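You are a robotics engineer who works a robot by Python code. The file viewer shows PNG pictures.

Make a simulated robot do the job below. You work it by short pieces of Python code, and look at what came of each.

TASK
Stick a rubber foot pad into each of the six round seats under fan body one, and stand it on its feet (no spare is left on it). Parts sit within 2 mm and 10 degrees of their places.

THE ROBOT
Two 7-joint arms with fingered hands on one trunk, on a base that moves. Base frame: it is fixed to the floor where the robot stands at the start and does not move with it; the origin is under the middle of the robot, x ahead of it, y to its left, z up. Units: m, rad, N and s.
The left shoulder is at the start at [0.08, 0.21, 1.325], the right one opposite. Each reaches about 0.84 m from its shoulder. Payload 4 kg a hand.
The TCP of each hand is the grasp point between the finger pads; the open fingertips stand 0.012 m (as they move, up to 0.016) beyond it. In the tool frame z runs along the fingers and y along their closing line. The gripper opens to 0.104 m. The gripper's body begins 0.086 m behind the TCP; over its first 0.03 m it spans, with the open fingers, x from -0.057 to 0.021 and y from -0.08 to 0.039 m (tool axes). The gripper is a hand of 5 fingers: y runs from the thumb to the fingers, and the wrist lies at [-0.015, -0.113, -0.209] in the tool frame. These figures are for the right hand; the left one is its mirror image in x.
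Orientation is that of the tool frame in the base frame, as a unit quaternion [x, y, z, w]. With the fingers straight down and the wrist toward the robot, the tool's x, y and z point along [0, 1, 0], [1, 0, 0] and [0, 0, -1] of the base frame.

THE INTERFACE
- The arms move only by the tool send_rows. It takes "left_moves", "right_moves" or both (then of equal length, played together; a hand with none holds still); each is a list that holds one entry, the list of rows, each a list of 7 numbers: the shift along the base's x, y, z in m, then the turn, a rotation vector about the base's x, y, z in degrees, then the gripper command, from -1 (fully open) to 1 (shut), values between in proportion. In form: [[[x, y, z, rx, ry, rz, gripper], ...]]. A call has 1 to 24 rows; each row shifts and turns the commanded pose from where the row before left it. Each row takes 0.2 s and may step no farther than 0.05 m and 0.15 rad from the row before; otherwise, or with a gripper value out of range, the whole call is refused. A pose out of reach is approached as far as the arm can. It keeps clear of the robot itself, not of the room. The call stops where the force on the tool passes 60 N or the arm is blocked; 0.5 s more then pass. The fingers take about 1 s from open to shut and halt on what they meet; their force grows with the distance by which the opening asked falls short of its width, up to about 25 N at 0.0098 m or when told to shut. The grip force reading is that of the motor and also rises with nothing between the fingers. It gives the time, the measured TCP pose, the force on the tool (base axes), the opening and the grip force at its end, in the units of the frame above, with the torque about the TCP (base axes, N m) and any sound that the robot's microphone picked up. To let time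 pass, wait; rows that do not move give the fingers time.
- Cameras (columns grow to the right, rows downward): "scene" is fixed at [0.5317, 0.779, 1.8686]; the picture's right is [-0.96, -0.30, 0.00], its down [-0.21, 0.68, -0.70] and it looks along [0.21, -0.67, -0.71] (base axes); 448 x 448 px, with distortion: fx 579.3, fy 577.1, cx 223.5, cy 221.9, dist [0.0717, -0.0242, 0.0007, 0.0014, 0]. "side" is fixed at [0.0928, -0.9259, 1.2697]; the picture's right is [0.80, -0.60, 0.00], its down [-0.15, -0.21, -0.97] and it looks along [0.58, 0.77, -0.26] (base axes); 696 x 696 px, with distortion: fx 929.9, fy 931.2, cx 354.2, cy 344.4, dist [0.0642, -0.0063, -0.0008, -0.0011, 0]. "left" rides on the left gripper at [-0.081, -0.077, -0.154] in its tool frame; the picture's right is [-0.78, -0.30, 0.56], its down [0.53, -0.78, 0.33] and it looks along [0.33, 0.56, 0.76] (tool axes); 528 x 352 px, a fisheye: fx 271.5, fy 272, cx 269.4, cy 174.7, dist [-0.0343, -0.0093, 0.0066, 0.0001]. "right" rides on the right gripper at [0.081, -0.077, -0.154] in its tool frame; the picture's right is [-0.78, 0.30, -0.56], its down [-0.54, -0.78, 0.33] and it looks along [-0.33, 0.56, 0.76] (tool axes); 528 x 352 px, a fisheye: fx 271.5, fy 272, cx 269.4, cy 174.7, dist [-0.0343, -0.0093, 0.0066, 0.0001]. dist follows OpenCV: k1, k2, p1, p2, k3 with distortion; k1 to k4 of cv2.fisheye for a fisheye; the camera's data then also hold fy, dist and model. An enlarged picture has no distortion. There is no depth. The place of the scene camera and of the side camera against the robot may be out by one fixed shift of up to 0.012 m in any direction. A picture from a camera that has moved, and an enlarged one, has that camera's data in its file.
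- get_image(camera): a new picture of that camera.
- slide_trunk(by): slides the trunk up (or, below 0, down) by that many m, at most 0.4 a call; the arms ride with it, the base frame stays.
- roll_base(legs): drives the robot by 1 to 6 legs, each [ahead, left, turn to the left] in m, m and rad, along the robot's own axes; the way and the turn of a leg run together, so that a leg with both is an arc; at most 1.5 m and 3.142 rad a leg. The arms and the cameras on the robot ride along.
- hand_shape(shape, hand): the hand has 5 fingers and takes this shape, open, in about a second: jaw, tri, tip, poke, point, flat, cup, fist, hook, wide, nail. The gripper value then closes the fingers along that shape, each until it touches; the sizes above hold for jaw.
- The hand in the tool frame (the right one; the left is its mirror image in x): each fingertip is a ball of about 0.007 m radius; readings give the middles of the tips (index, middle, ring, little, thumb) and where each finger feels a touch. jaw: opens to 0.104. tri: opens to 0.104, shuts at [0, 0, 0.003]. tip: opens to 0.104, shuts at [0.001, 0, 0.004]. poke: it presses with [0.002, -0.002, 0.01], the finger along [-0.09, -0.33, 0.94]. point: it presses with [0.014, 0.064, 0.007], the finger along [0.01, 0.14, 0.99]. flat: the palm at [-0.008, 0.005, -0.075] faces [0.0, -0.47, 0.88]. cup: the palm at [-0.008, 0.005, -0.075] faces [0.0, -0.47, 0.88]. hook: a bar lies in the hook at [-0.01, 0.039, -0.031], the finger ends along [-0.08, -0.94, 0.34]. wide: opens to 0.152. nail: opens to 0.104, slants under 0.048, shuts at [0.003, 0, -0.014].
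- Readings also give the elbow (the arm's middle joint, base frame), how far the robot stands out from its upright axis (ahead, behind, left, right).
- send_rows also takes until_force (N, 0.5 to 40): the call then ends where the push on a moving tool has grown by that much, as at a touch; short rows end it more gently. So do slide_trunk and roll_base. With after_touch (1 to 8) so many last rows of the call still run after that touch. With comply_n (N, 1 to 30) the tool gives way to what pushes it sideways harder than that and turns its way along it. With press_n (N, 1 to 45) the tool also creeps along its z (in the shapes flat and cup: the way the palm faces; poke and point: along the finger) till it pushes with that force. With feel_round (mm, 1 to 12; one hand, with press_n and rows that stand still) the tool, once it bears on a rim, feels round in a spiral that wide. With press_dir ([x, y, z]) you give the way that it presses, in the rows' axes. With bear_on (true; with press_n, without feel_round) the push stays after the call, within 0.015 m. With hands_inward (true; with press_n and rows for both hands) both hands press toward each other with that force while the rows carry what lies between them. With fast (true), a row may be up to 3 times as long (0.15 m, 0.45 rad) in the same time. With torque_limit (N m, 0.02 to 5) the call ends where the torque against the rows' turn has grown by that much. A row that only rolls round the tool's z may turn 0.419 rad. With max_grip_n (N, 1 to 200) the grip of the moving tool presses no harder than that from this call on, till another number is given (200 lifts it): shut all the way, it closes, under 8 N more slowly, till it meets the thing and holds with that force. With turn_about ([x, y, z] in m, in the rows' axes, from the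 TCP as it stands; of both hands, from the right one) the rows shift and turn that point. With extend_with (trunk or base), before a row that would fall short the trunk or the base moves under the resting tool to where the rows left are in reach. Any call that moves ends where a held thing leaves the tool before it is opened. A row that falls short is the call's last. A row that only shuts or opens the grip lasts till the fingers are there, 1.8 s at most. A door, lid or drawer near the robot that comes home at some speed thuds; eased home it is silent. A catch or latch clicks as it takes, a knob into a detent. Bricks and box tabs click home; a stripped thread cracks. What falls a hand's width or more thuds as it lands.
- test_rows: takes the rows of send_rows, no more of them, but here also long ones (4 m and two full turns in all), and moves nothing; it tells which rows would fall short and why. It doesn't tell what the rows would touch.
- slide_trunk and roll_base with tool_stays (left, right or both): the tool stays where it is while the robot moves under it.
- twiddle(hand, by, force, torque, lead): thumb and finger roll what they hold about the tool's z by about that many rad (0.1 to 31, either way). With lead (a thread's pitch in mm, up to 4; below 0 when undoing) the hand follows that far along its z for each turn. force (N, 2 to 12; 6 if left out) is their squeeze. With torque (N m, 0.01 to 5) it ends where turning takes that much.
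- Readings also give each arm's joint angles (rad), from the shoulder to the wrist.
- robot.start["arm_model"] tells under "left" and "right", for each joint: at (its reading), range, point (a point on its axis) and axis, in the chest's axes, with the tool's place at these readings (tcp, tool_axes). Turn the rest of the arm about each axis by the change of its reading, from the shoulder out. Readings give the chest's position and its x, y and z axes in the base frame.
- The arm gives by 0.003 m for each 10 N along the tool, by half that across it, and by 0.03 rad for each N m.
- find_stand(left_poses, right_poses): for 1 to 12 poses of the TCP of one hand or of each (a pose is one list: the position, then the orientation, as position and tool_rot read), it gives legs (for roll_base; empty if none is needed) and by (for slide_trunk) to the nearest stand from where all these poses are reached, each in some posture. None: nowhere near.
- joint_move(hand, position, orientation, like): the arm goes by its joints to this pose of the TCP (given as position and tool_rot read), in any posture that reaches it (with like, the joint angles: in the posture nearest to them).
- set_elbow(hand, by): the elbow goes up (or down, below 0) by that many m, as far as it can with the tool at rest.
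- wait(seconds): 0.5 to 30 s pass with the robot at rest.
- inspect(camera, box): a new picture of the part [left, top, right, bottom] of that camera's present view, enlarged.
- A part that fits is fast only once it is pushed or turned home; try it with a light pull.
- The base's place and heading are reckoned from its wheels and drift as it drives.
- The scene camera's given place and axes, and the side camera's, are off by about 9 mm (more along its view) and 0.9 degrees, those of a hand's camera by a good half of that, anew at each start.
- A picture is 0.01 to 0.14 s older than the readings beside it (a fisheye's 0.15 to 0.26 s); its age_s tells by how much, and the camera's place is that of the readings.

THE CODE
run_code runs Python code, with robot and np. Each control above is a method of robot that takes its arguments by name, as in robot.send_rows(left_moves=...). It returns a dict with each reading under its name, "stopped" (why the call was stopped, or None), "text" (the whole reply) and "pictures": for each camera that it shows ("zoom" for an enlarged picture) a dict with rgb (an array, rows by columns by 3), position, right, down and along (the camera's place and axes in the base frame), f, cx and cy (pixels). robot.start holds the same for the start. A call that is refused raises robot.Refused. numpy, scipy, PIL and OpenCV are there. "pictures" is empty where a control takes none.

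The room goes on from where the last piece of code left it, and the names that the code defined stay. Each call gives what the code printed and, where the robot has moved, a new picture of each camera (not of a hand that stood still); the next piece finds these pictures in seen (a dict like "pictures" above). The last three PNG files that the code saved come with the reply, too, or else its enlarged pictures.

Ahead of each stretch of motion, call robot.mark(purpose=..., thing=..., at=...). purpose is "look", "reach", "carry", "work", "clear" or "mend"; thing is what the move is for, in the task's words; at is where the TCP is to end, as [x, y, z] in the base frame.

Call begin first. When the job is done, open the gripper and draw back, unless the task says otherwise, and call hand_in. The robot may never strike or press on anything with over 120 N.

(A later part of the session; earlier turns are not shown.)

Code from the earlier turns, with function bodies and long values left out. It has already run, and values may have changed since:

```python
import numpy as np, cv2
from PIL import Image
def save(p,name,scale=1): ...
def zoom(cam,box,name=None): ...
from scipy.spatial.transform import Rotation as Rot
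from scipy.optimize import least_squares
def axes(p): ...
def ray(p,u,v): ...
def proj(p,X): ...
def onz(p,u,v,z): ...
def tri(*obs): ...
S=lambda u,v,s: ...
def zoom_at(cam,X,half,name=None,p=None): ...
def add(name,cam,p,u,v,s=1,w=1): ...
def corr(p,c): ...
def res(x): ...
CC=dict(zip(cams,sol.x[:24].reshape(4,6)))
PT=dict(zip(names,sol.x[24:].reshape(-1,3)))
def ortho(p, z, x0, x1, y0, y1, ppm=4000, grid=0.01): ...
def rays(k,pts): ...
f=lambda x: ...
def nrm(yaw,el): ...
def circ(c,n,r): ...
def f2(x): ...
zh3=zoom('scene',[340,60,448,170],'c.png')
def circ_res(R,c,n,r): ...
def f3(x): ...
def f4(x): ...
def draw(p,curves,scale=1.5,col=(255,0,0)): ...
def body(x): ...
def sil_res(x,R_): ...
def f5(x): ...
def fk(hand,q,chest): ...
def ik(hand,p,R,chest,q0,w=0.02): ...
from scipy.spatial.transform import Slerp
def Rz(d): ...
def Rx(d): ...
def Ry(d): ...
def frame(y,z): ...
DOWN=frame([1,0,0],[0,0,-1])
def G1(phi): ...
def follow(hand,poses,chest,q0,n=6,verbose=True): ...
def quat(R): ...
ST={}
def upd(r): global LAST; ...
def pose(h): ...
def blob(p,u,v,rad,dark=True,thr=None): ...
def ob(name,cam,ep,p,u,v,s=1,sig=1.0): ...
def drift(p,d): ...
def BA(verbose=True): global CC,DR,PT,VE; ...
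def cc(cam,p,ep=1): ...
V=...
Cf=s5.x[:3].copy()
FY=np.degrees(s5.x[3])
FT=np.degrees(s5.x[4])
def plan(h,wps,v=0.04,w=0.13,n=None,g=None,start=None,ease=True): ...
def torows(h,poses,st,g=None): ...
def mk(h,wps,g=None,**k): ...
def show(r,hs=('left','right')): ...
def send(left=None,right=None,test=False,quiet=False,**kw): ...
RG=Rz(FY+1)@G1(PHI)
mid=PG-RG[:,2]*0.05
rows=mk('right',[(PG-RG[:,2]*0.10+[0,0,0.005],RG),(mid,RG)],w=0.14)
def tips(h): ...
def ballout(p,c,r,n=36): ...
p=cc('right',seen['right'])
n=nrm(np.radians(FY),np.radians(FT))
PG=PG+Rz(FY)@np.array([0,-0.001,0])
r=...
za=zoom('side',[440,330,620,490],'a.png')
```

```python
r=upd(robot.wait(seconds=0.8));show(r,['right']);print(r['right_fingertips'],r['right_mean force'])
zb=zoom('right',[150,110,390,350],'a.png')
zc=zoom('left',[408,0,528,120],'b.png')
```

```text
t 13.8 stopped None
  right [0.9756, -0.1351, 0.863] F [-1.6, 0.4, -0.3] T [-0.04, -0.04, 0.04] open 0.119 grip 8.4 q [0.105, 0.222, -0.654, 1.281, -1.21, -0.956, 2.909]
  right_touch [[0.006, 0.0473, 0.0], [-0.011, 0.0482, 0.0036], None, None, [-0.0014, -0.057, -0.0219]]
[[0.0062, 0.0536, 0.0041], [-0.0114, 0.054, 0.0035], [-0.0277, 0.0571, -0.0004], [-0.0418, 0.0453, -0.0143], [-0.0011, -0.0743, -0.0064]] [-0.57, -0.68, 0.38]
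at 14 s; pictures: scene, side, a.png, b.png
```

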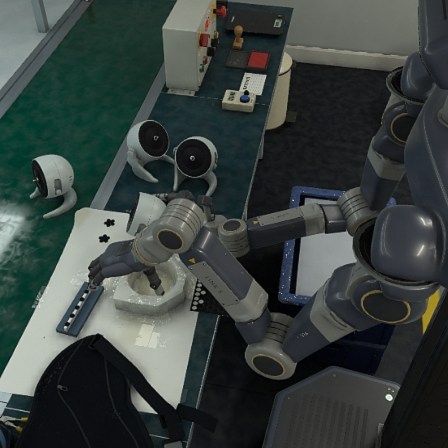

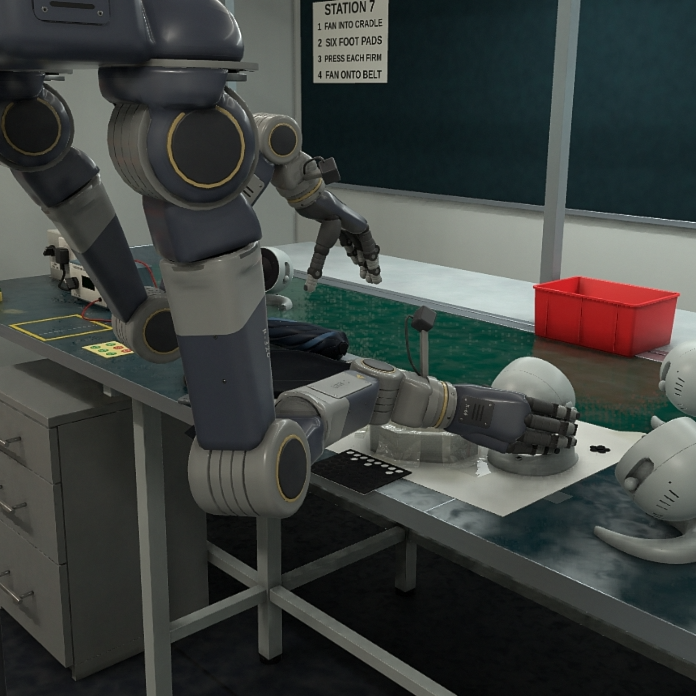

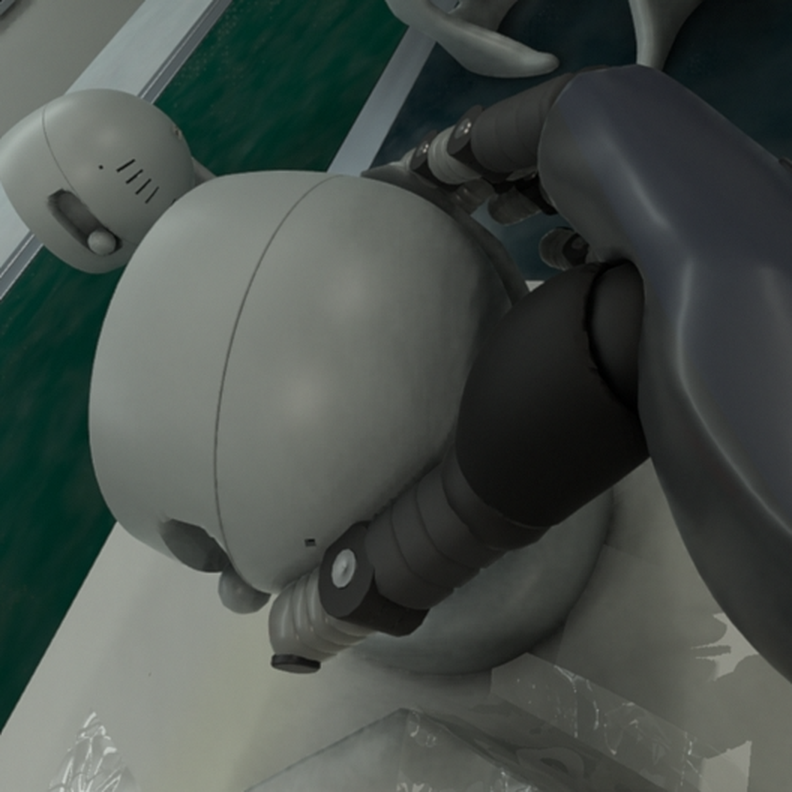

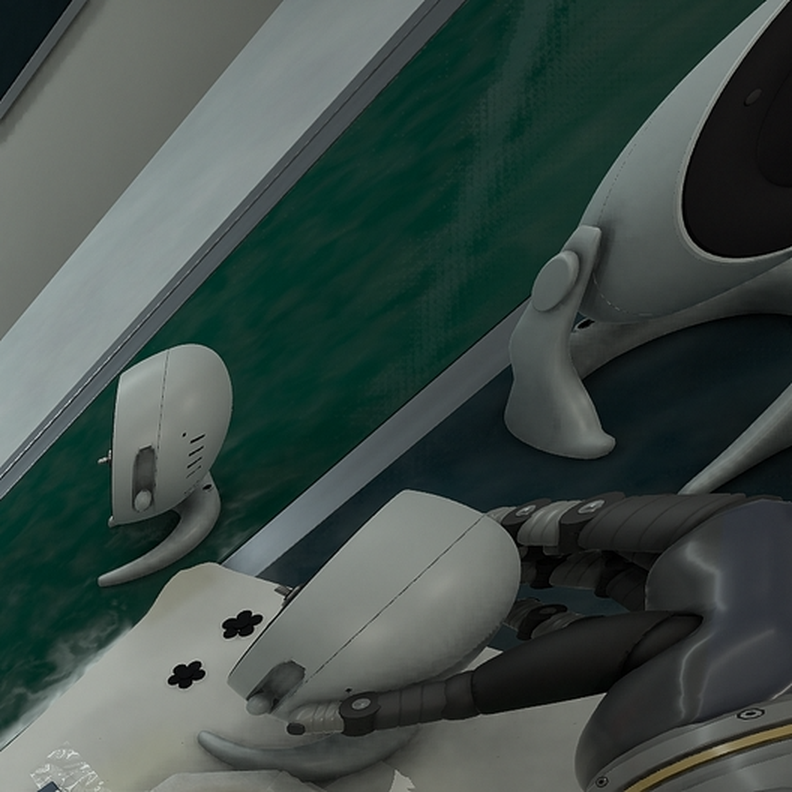

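```python
r=upd(robot.wait(seconds=0.8));show(r,['right']);print(r['right_fingertips'],r['right_mean force'])
zb=zoom('right',[150,110,390,350],'a.png')
za=zoom('side',[440,330,620,490],'b.png')
zc=zoom('scene',[110,170,200,260],'c.png')
```

```text
t 14.6 stopped None
  right [0.9755, -0.1361, 0.8632] F [-1.1, 0.7, 0.0] T [-0.11, -0.07, 0.03] open 0.1201 grip 14.5 q [0.105, 0.222, -0.654, 1.279, -1.213, -0.958, 2.911]
  right_touch [[0.0061, 0.0472, 0.0017], [-0.0109, 0.0487, 0.0043], None, None, [-0.0006, -0.0559, -0.0222]]
[[0.0062, 0.0536, 0.0041], [-0.0114, 0.054, 0.0035], [-0.0269, 0.054, 0.0012], [-0.0418, 0.0453, -0.0143], [-0.0005, -0.0736, -0.0059]] [-0.85, 0.62, 0.09]
at 15 s; pictures: scene, side, a.png, b.png, c.png
```

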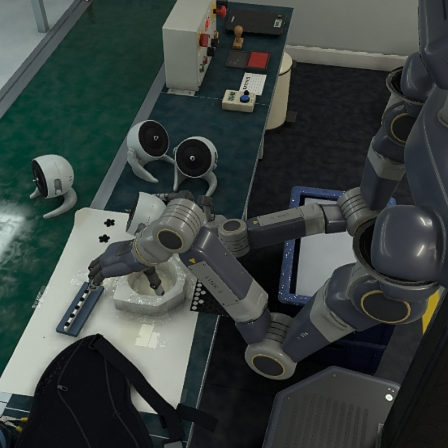

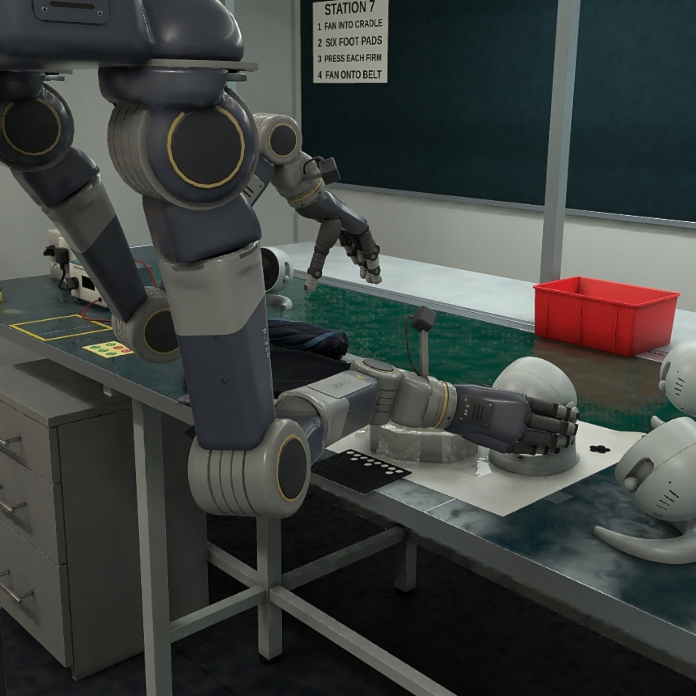

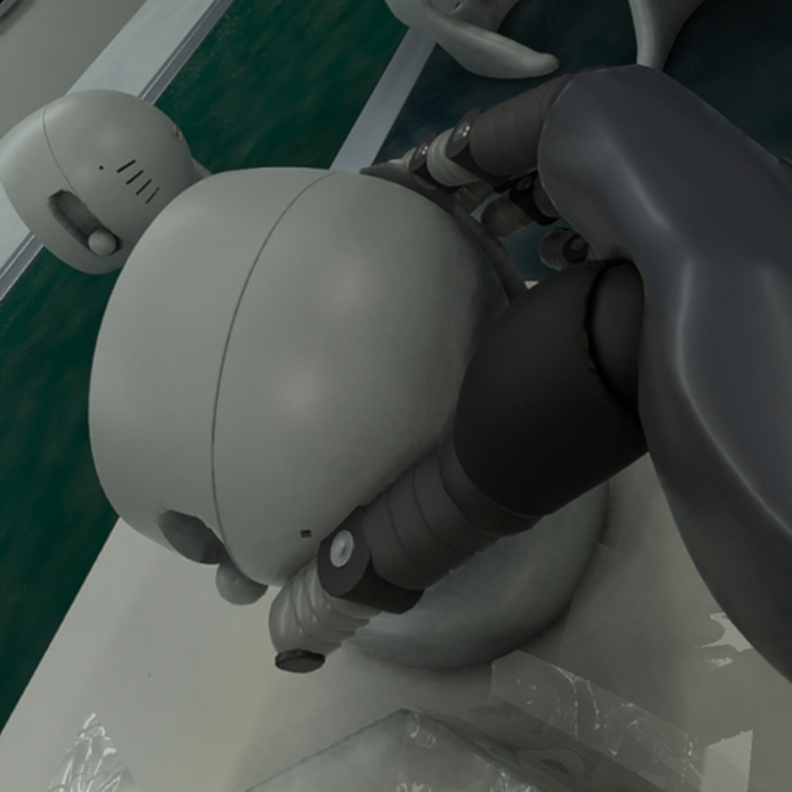

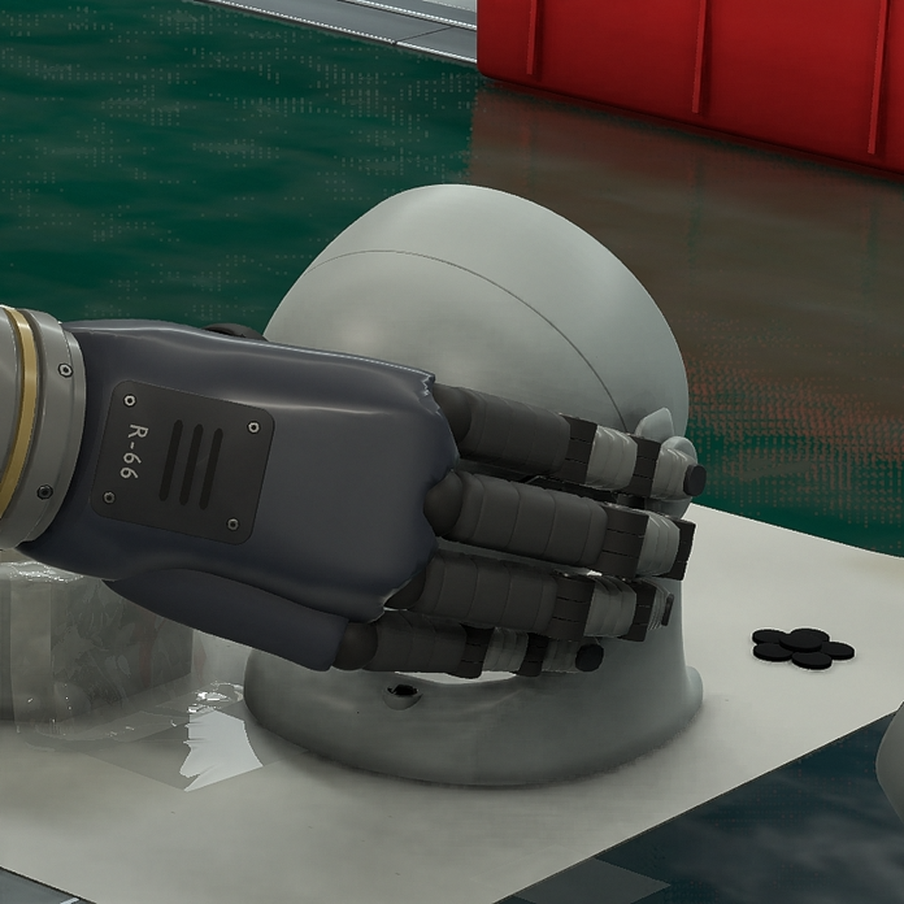

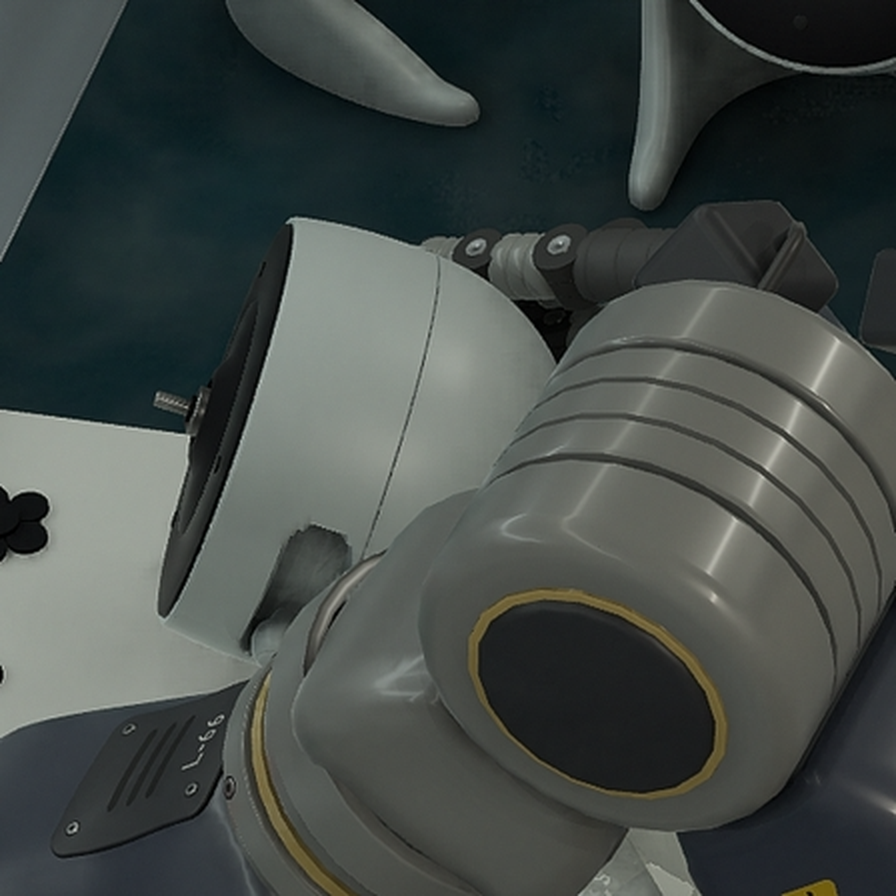

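```python
FF={k:Rz(-FY)@(PT[k]-Cf) for k in('pivot','knob','jack','label','hole')}
FF['necktip']=Rz(-FY)@(tri((V['s'][0],*S(660,355,1.3)),(V['r'][0],*S(535,497,1.5)))[0]-Cf)
nF=nrm(0,np.radians(FT))
o,d=ray(V['c'][0],*S(228,250,2));nw=Rz(FY)@nF
t=np.linalg.lstsq(np.c_[nw,-d],o-Cf,rcond=None)[0][0];FF['shaft']=nF*t;print(FF)
def fitfan(obs,x0,planar=False,z=None,extra=None):
    def T(x):
        if planar: return np.array([x[0],x[1],z]),Rz(x[2])
        return x[:3],Rot.from_rotvec(x[3:]).as_matrix()@x0[1]
    def f(x):
        c,R=T(x);r=[]
        for name,p,u,v,s in obs:
            o,d=ray(p,*S(u,v,s))
            if name=='ball': r.append(np.linalg.norm(np.cross(c-o,d))-0.0545)
            elif name=='seam': r+=circ_res([(o,d)],c-0.0022*R@nF,R@nF,0.0545)
            else: r+=list(np.cross(c+R@FF[name]-o,d))
        return np.array(r)*1000
    s=least_squares(f,x0 if planar else np.r_[x0[0],0,0,0],loss='soft_l1',x_scale=[.01,.01,5] if planar else [.01]*3+[.1]*3)
    print('res mm',np.round(s.fun,1));return T(s.x)
a,b,c_=cc('side',za),cc('right',zb),cc('scene',zc)
c,R=fitfan([('jack',a,403,689,1.3),('necktip',a,657,409,1.3),('shaft',c_,156,398,2),('seam',c_,438,262,2),('seam',c_,410,420,2),('seam',c_,372,540,2),('seam',a,380,250,1.3),('seam',a,550,334,1.3)],[Cf[0],Cf[1],FY],True,Cf[2])
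print(c,np.degrees(np.arctan2(R[1,0],R[0,0])),c-Cf)
p,Rt=pose('right');print('centre in tool',Rt.T@(c-p))
for t in ST['right_touch']:
    if t is not None: 
        w=R.T@(p+Rt@np.array(t)-c);print('touch in fan',w,np.linalg.norm(w))
print(R.T@(tips('right')-c).T)
```

```text
{'pivot': array([-0.0062, -0.0683, -0.0009]), 'knob': array([ 0.0122,  0.0538, -0.0088]), 'jack': array([-0.0348, -0.0089, -0.0656]), 'label': array([-0.0491,  0.0004, -0.0203]), 'hole': array([-0.0268,  0.0451,  0.0129]), 'necktip': array([ 0.0005, -0.0591,  0.0148]), 'shaft': array([0.0475, 0.    , 0.0192])}
res mm [ 0.1 -0.5 -0.6 -0.2  0.2  0.1 -0.3 -0.2  0.   0.5 -0.1 -0.3  0.  -1.9]
[ 0.9868 -0.1154  0.8671] 13.973856156687278 [0.0073 0.0104 0.    ]
centre in tool [ 0.0086 -0.0177  0.0136]
touch in fan [-0.0135 -0.0646  0.0016] 0.06599831866513184
touch in fan [-0.0163 -0.0661 -0.0154] 0.069790848094309
touch in fan [-0.0361  0.039   0.0022] 0.0532012006924018
[[-0.0113 -0.0173 -0.0243 -0.0435 -0.0202]
 [-0.071  -0.0714 -0.0713 -0.0622  0.0564]
 [ 0.0009 -0.0156 -0.0296 -0.039  -0.0028]]
at 15 s; pictures: none, as the robot has not moved
```

```python
C_T=Rt.T@(c-p);R_T=Rt.T@R   # fan in right tool
C_TABLE,R_TABLE=c.copy(),R.copy()
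ref=zb
robot.mark(purpose='carry',thing='fan body one',at=[0.92,0.02,1.02])
r=send(right=[[0,0,0.005,0,0,0,1],[0,0,0.006,0,0,0,1],[0,0,0.004,0,0,0,1],[0,0,0,0,0,0,1],[0,0,0,0,0,0,1],[0,0,0,0,0,0,1]]);print(r['right_mean force'],r['right_fingertips'])
zb=zoom('right',[150,110,390,350],'a.png')
za=zoom('side',[440,330,620,490],'b.png')
a_=ref['rgb'].mean(2);b_=zb['rgb'].mean(2)
Image.fromarray(np.clip(np.dstack([a_,b_,b_])*1.5,0,255).astype(np.uint8)).resize((792,792)).save('c.png')
```

```text
t 16.0 stopped stopped in row 5 (right hand): the held thing left the tool; the commanded pose is now the measured one
  right [0.9762, -0.1354, 0.8811] F [-0.4, -0.7, -1.2] T [-0.02, 0.02, -0.01] open 0.1048 grip 0.1 q [0.106, 0.222, -0.644, 1.335, -1.173, -0.965, 2.843]
[0.57, -0.52, 0.23] [[0.0065, 0.0481, 0.0033], [-0.0108, 0.0429, 0.0037], [-0.0268, 0.0495, 0.0001], [-0.0424, 0.0401, -0.0118], [0.0004, -0.0677, -0.0037]]
at 16 s; pictures: scene, right, side, a.png, b.png, c.png
```

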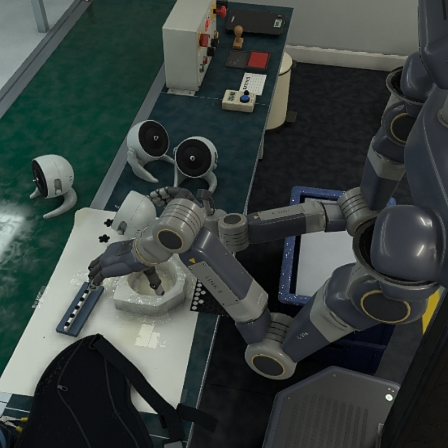

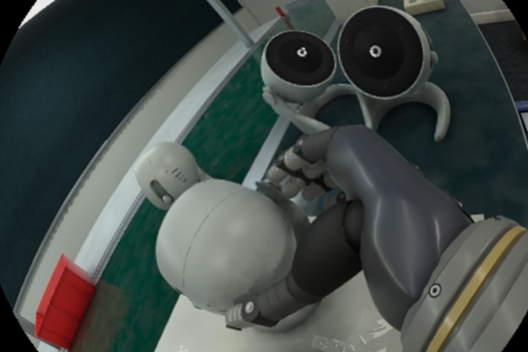

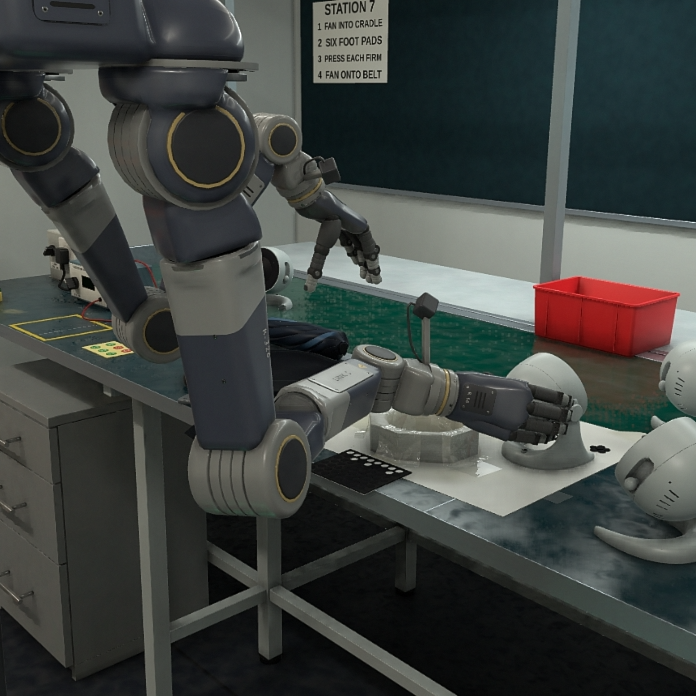

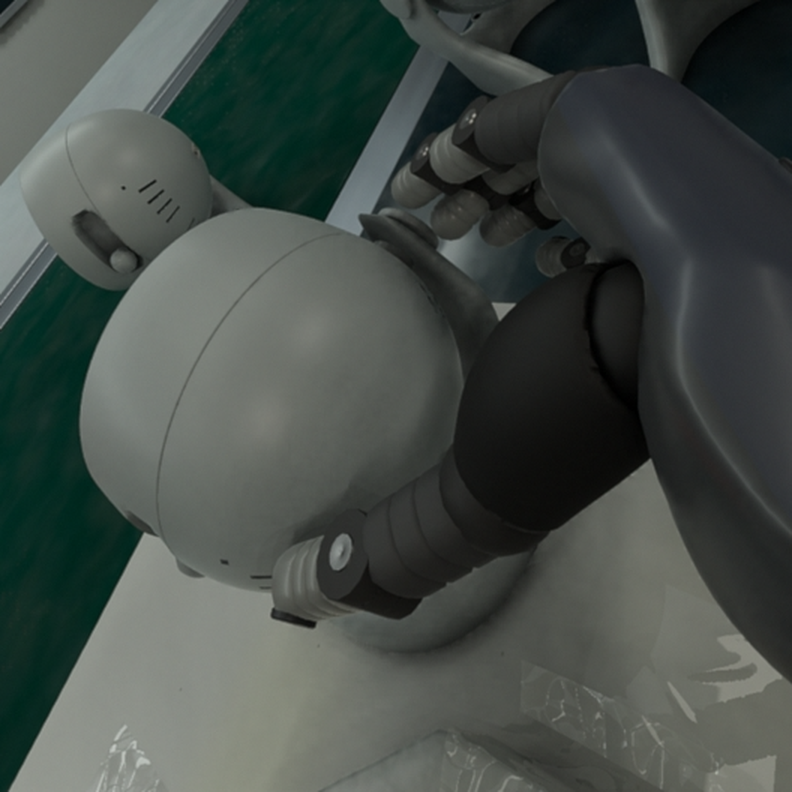

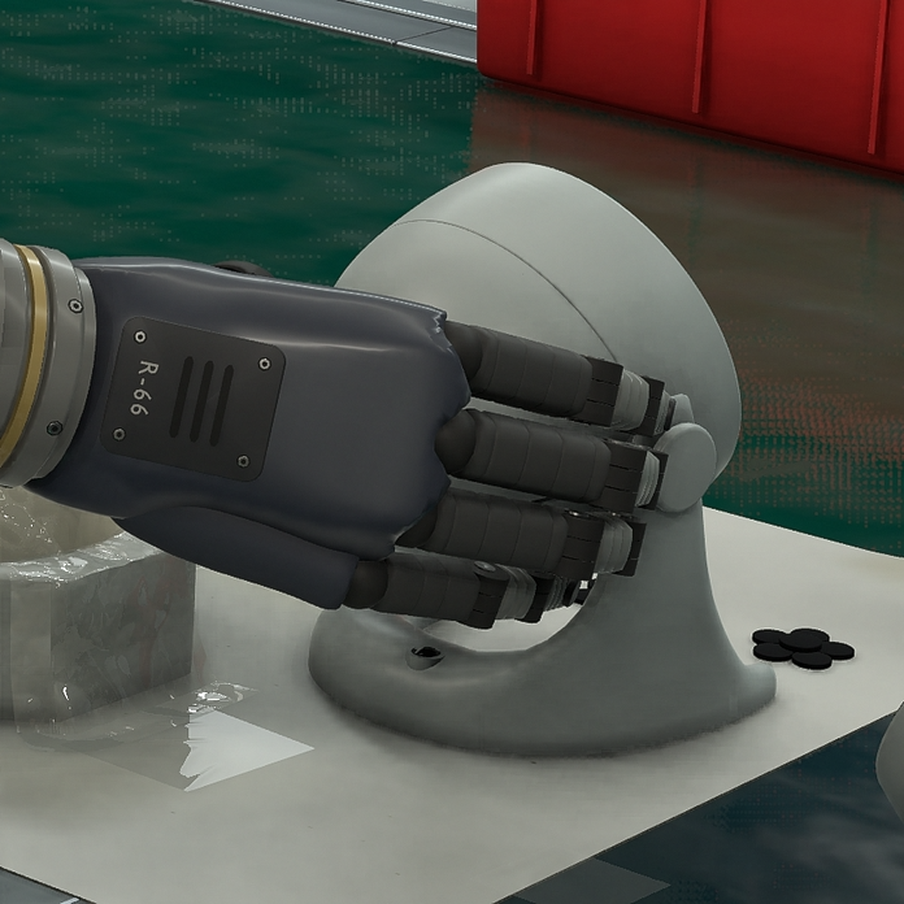

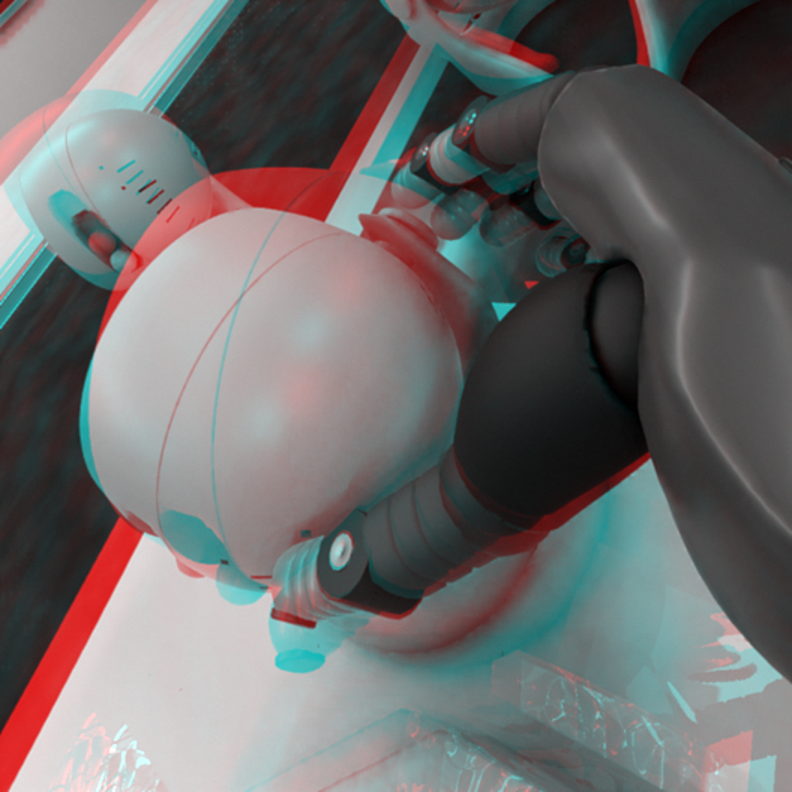

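```python
zc=zoom('scene',[95,170,185,260],'a.png')
zb2=zoom('right',[230,110,350,230],'b.png')
zl2=zoom('left',[150,110,390,350],'c.png')
```

```text
at 20 s; pictures: a.png, b.png, c.png
```

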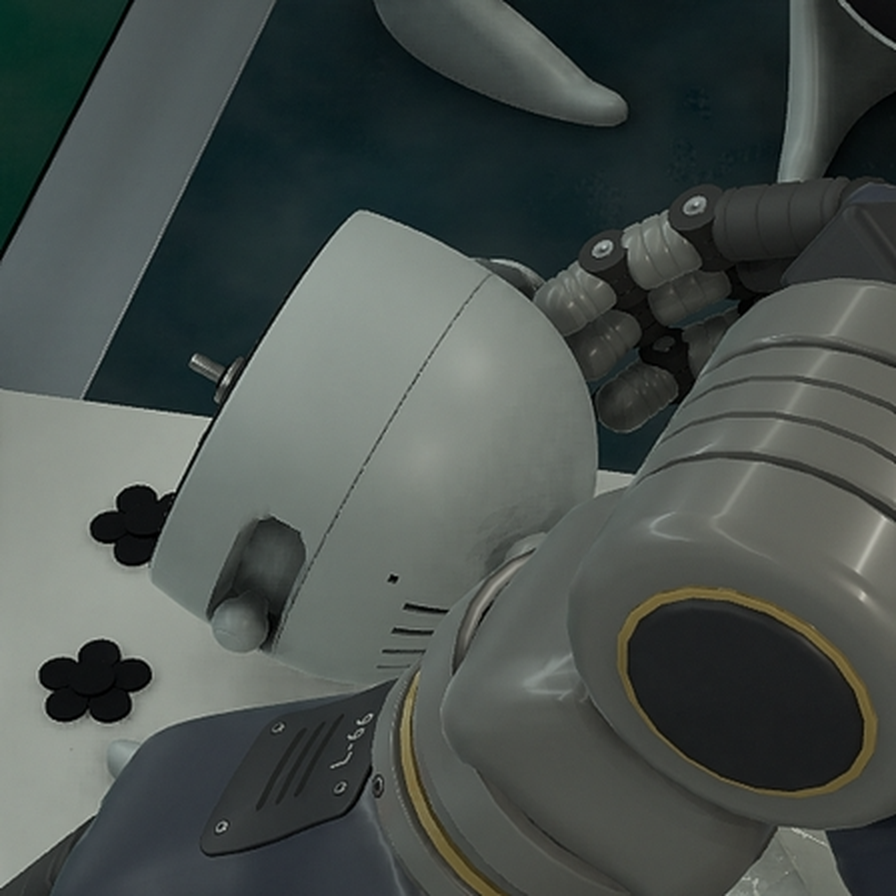

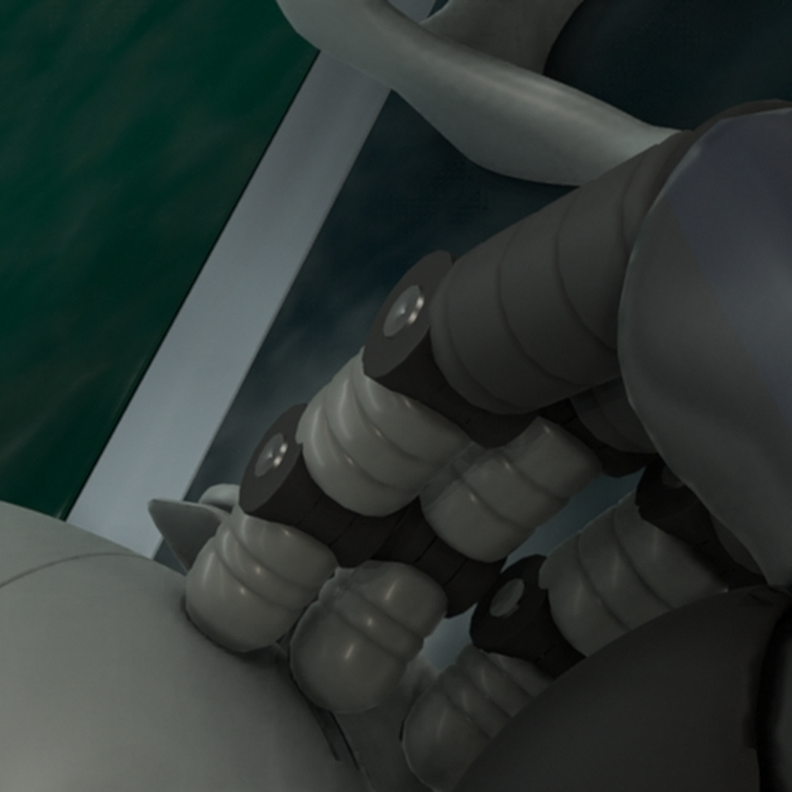

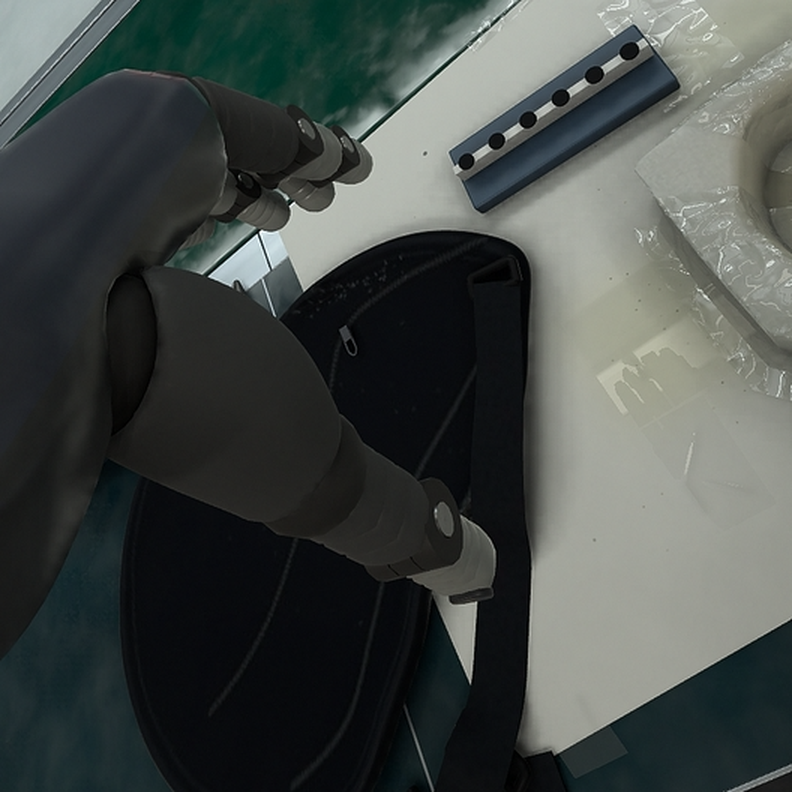

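```python
r=robot.get_image(camera='side');print(r['text'])
za=zoom('side',[470,330,640,490],'a.png')
zb=zoom('right',[150,110,390,350],'b.png')
def to_tool(h,X,pp=None):
    p,R=pp or pose(h);return R.T@(np.array(X)-p)
def on_toolx(cam_p,u,v,s,pp,x):
    o,d=ray(cam_p,*S(u,v,s));o=pp[1].T@(o-pp[0]);d=pp[1].T@d;return o+d*(x-o[0])/d[0]
pp0=(np.array(robot.start['right_position']),Rot.from_quat(robot.start['right_tool_rot']).as_matrix())
q=corr(zh3,CC['scene'])
for nm,uv,x in [('tip',(210,812),0.006),('DIP',(246,787),0.014),('PIP',(296,720),0.015),('MCP',(388,578),0.010),('thIP',(693,838),0.009),('thMCP',(680,722),0.002),('thbase',(660,580),0.0)]:
    print(nm,on_toolx(q,*uv,2,pp0,x))
q=cc('left',zl2)
for nm,uv,x in [('tip',(353,163),-0.006),('DIP',(346,141),-0.014),('PIP',(306,129),-0.015),('thIP',(444,519),-0.009),('thtip',(468,565),0),('thMCP',(315,478),0)]:
    print('L',nm,on_toolx(q,*uv,1.5,pose('left'),x))
```

```text
taken
tip [0.006  0.0587 0.0066]
DIP [ 0.014   0.0517 -0.0093]
PIP [ 0.015   0.0439 -0.0326]
MCP [ 0.01    0.0308 -0.074 ]
thIP [ 0.009  -0.053  -0.0148]
thMCP [ 0.002  -0.0429 -0.0424]
thbase [ 0.     -0.0293 -0.0795]
L tip [-0.006   0.0572  0.003 ]
L DIP [-0.014   0.0521 -0.0128]
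L PIP [-0.015   0.0436 -0.035 ]
L thIP [-0.009  -0.0536 -0.0177]
L thtip [ 0.     -0.0609  0.0029]
L thMCP [ 0.     -0.0422 -0.0448]
at 22 s; pictures: a.png, b.png
```

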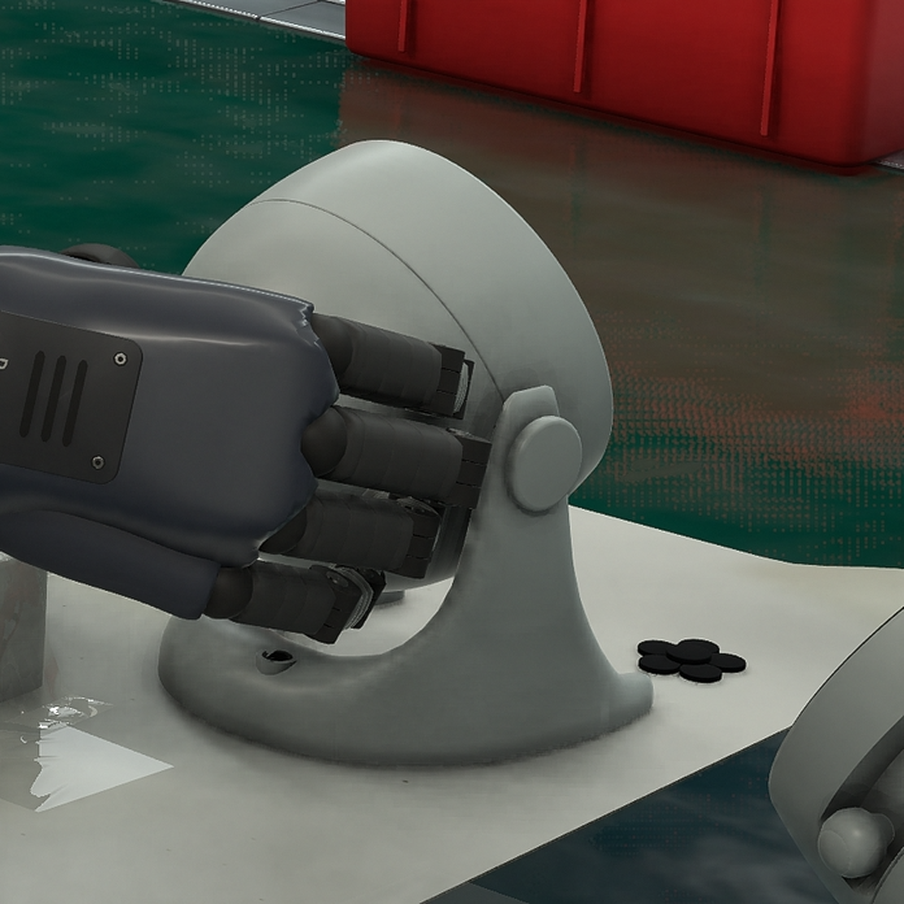

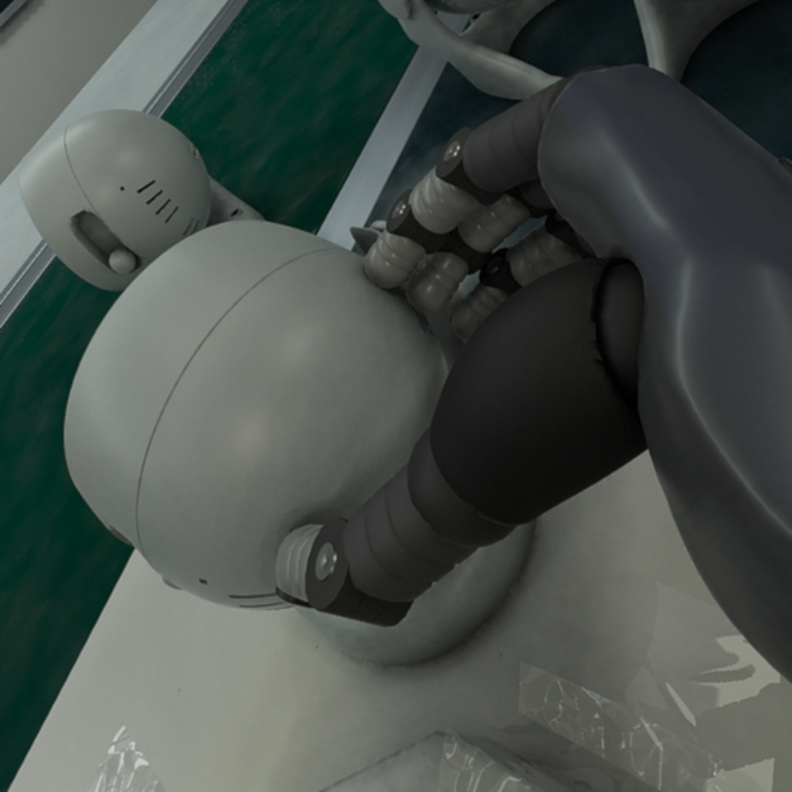

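```python
a,c_=cc('side',za),cc('scene',zc)
c,R=fitfan([('jack',a,277,657,1.3),('pivot',a,549,463,1.3),('seam',a,280,200,1.3),('seam',a,420,274,1.3),('shaft',c_,193,358,2),('hole',c_,392,579,2)],[1.01,-0.11,-5],True,Cf[2])
yaw=np.degrees(np.arctan2(R[1,0],R[0,0]));print(c,yaw)
TAU=10
def headgrasp(c,R,hf_z=0.0194):
    Rt=R@Ry(-(FT-TAU))@DOWN
    return c-Rt@np.array([-0.0025,0.008,hf_z]),Rt
PG,RG=headgrasp(c,R);print(PG,RG)
def handpts(h,op):
    k=(op-0.104)/2;sx=1 if h=='right' else -1
    P=[]
    for x,dz in[(0.006,0),(-0.011,0),(-0.028,-0.003),(-0.043,-0.02)]:
        P+=[[x,0.059+k,0.003+dz,0.008],[x,0.052+k*.8,-0.013+dz,0.009],[x,0.044+k*.5,-0.035+dz,0.0095],[x,0.031,-0.072+dz*.5,0.011]]
    P+=[[0,-0.06-k,0.002,0.008],[0,-0.054-k*.75,-0.018,0.011],[0,-0.042-k*.45,-0.044,0.012],[0,-0.032-k*.2,-0.07,0.018],[-0.015,0,-0.09,0.025],[-0.015,-0.04,-0.12,0.04],[-0.015,-0.075,-0.16,0.045],[-0.015,-0.113,-0.209,0.06],[0.085,-0.084,-0.163,0.022]]
    P=np.array(P);P[:,0]*=sx;return P
def fanpts():
    P=[[0,0,0,0.0545]]
    u=np.array([-nF[2],0,nF[0]])
    for a in np.linspace(0,2*np.pi,24,endpoint=False):
        e=np.cos(a)*u+np.sin(a)*np.array([0,1,0])
        P+=[[*(nF*0.028+e*0.047),0.006],[*(nF*0.015+e*0.044),0.01]]
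    P+=[[*(nF*0.049),0.002],[*(nF*0.04),0.003],[0.012,0.055,-0.009,0.007]]
    for z in np.arange(0.012,-0.075,-0.008): P+=[[-0.011,-0.061,z,0.007],[0.0,-0.061,z,0.007]]
    for a in np.radians(np.arange(45,316,10)):
        w=0.008+0.010*np.sin((a-np.pi/4)/(1.5*np.pi)*np.pi);P+=[[0.012+(0.06-w)*np.cos(a),-0.003+(0.06-w)*np.sin(a),-0.08,w*0.9]]
    return np.array(P)
def clear(h,pp,op,fc,fR):
    Hn=handpts(h,op);F=fanpts();A=pp[0]+Hn[:,:3]@pp[1].T;B=fc+F[:,:3]@fR.T
    D=np.linalg.norm(A[:,None]-B[None],axis=2)-Hn[:,3,None]-F[None,:,3];return D.min()
p0,R0=pose('right');Rm=Slerp([0,1],Rot.from_matrix([R0,RG]))
pre=PG-RG[:,2]*0.06
wps=[(p0-R0[:,2]*0.025+[0,0,0.015],R0),(np.array([0.94,-0.128,0.965]),Rm(0.45).as_matrix()),(pre+[-0.015,0,0.03],Rm(0.9).as_matrix()),(pre,RG)]
poses,st=plan('right',wps,w=0.14,v=0.03)
print(len(poses),np.round([clear('right',q,0.115,c,R) for q in poses],3))
robot.mark(purpose='mend',thing='fan body one',at=list(PG))
rows=torows('right',poses,st,-0.51);send(right=rows,test=True)
if min([clear('right',q,0.115,c,R) for q in poses[1:]])>0.004: r=send(right=rows)
```

```text
res mm [ 0.5 -0.2  0.6  0.1 -0.1  0.2  0.4  0.6 -0.4 -0.4  0.1 -0.5  0.2 -0.4]
[ 1.0167 -0.106   0.8671] -3.297226104231487
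[ 1.005  -0.1028  0.8844] [[ 0.0575  0.9764  0.2083]
 [ 0.9983 -0.0562 -0.012 ]
 [ 0.      0.2087 -0.978 ]]
14 [0.014 0.033 0.045 0.057 0.068 0.073 0.073 0.069 0.064 0.059 0.055 0.054
 0.039 0.032]
every row is in reach
right fingertips at the last pose, as now bent (base frame): [[1.01, -0.098, 0.943], [1.01, -0.115, 0.942], [1.006, -0.131, 0.945], [1.004, -0.147, 0.958], [0.931, -0.099, 0.931]]
t 25.8 stopped None
  right [0.992, -0.1015, 0.9447] F [0.8, -0.6, -0.8] T [-0.02, -0.02, 0.02] open 0.1153 grip 0.0 q [0.225, 0.702, -0.712, 1.475, 0.0, -1.281, 0.59]
at 26 s; pictures: scene, right, side
```

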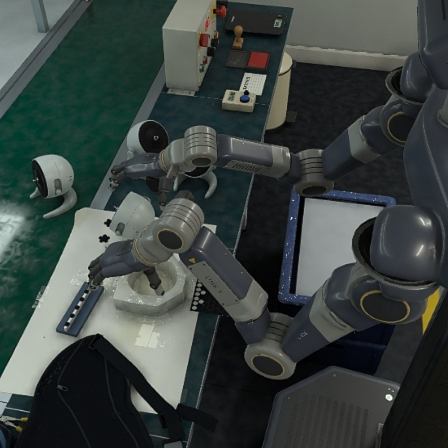

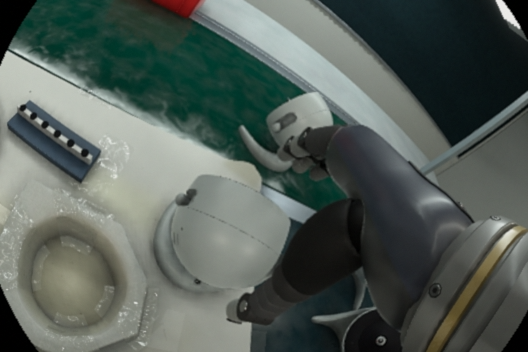

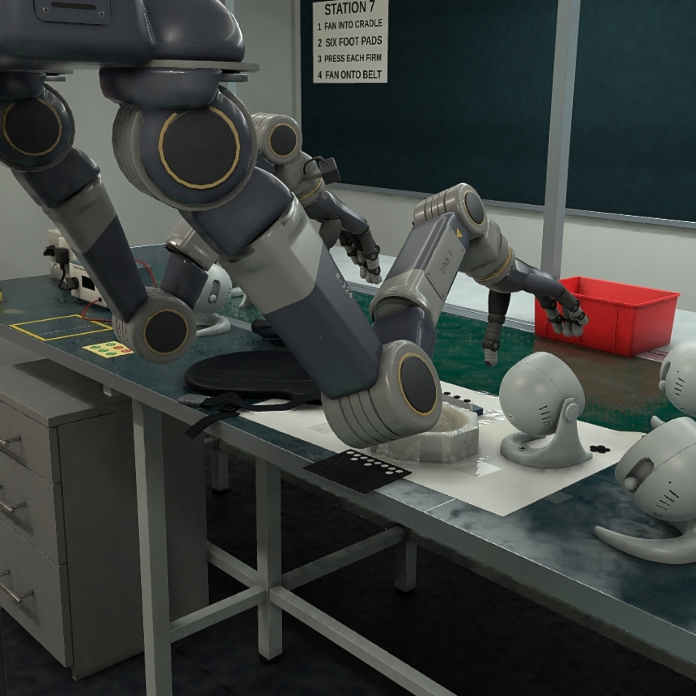

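```python
za=zoom('side',[465,295,605,475]);zc=zoom('scene',[95,150,185,240]);zb=zoom('right',[150,120,340,310])
def fancurves(p,c,R):
    n=R@nF;return [ballout(p,c,0.0545,60),circ(c-0.0022*n,n,0.0545)[::25],circ(c+0.033*n,n,0.052)[::25],np.array([c+R@v for v in FF.values()])]
for nm,cam,z,s in[('a.png','side',za,1.3),('b.png','scene',zc,2),('c.png','right',zb,1.5)]:
    p=cc(cam,z);Image.fromarray(draw(p,[ballout(p,t,0.007,20) for t in tips('right')]+fancurves(p,c,R),s)).save(nm)
```

```text
at 26 s; pictures: a.png, b.png, c.png
```

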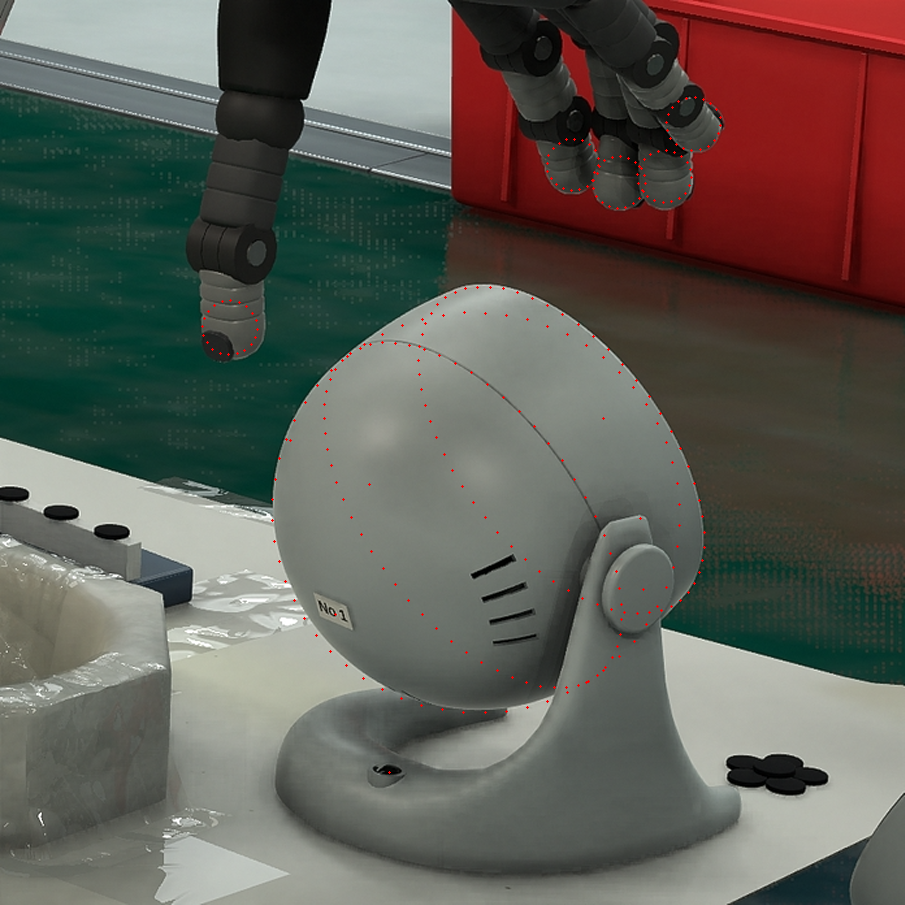

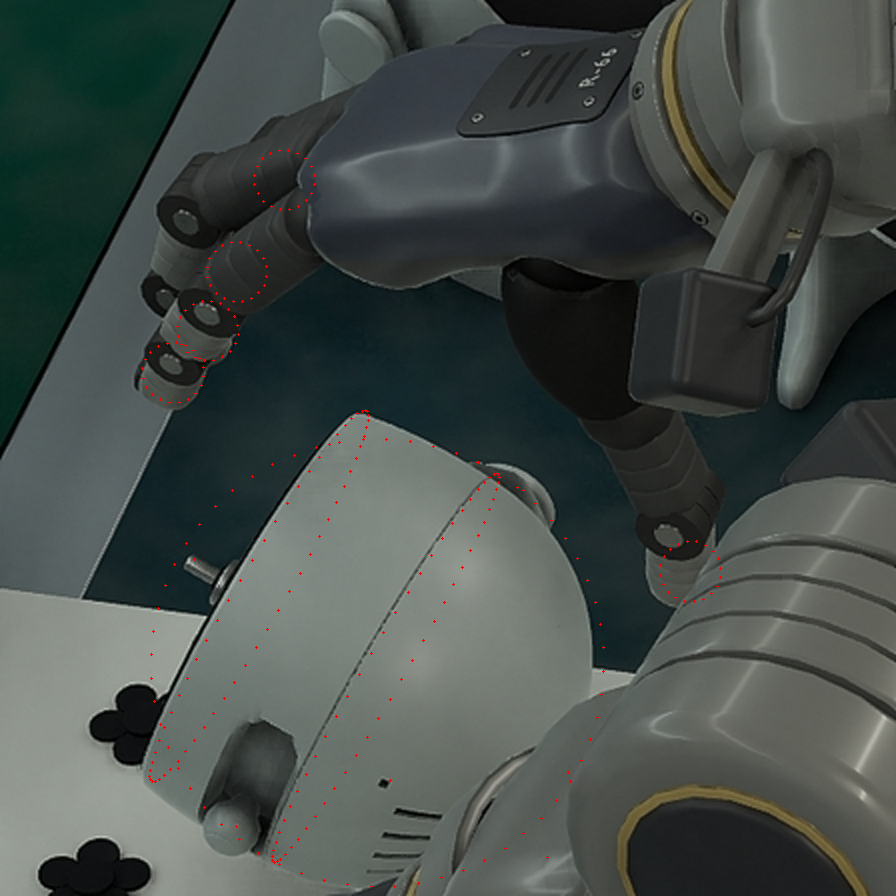

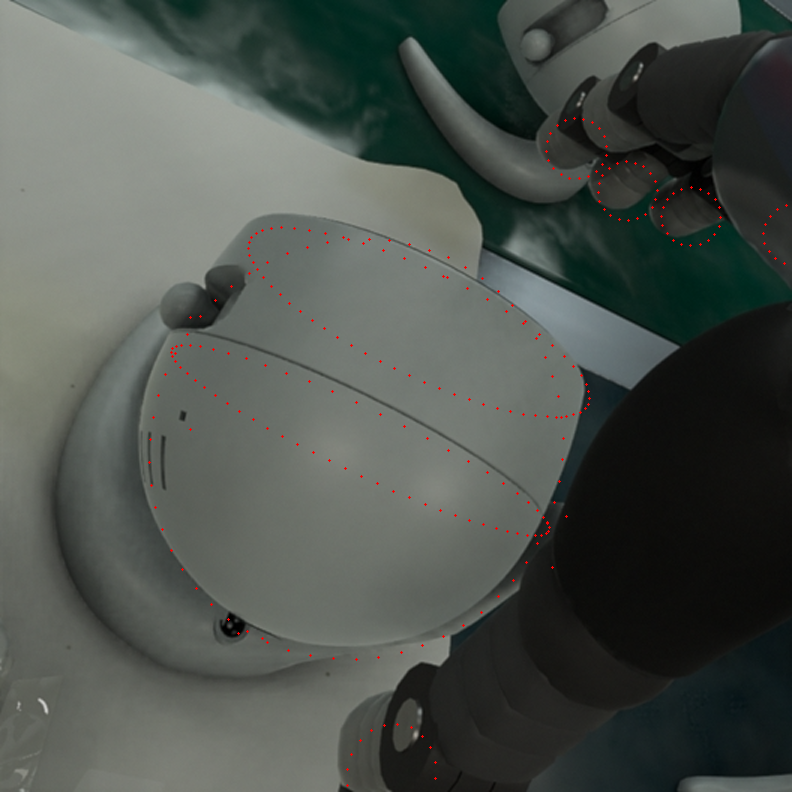

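```python
PG,RG=headgrasp(c,R,0.0185)
robot.mark(purpose='reach',thing='fan body one',at=list(PG))
r=send(right=mk('right',[(PG,RG)],n=5,g=[-0.5,-0.5,-0.45,-0.4,-0.36]))
if not r['stopped'] and np.linalg.norm(r['right_wrist_force'])<3:
    r=send(right=[[0,0,0,0,0,0,1.0]]);print(r['right_fingertips'])
za=zoom('side',[465,295,605,475],'a.png');zc=zoom('scene',[95,160,185,250],'b.png');zb=zoom('right',[150,110,390,350],'c.png')
```

```text
t 27.3 stopped None
  right [1.0047, -0.1048, 0.8812] F [0.0, 0.6, 0.8] T [-0.03, -0.04, 0.03] open 0.0973 grip 0.0 q [0.229, 0.63, -0.721, 1.337, -0.047, -1.082, 0.606]
  right_touch [[0.0024, 0.0535, 0.0059], None, None, None, None]
t 28.4 stopped None
  right [1.0033, -0.1052, 0.8823] F [-0.3, 1.3, 0.6] T [0.01, 0.04, 0.07] open 0.0854 grip 25.7 q [0.23, 0.628, -0.721, 1.339, -0.044, -1.08, 0.6]
  right_touch [[0.0051, 0.0484, 0.0058], [-0.0113, 0.046, 0.0052], [-0.0267, 0.0436, 0.0003], None, [0.0001, -0.0411, 0.0042]]
[[0.0068, 0.0515, 0.0053], [-0.0106, 0.0522, 0.0039], [-0.0272, 0.0485, 0.0003], [-0.0417, 0.0472, -0.0141], [0.0008, -0.0465, 0.0027]]
at 28 s; pictures: scene, right, side, a.png, b.png, c.png
```

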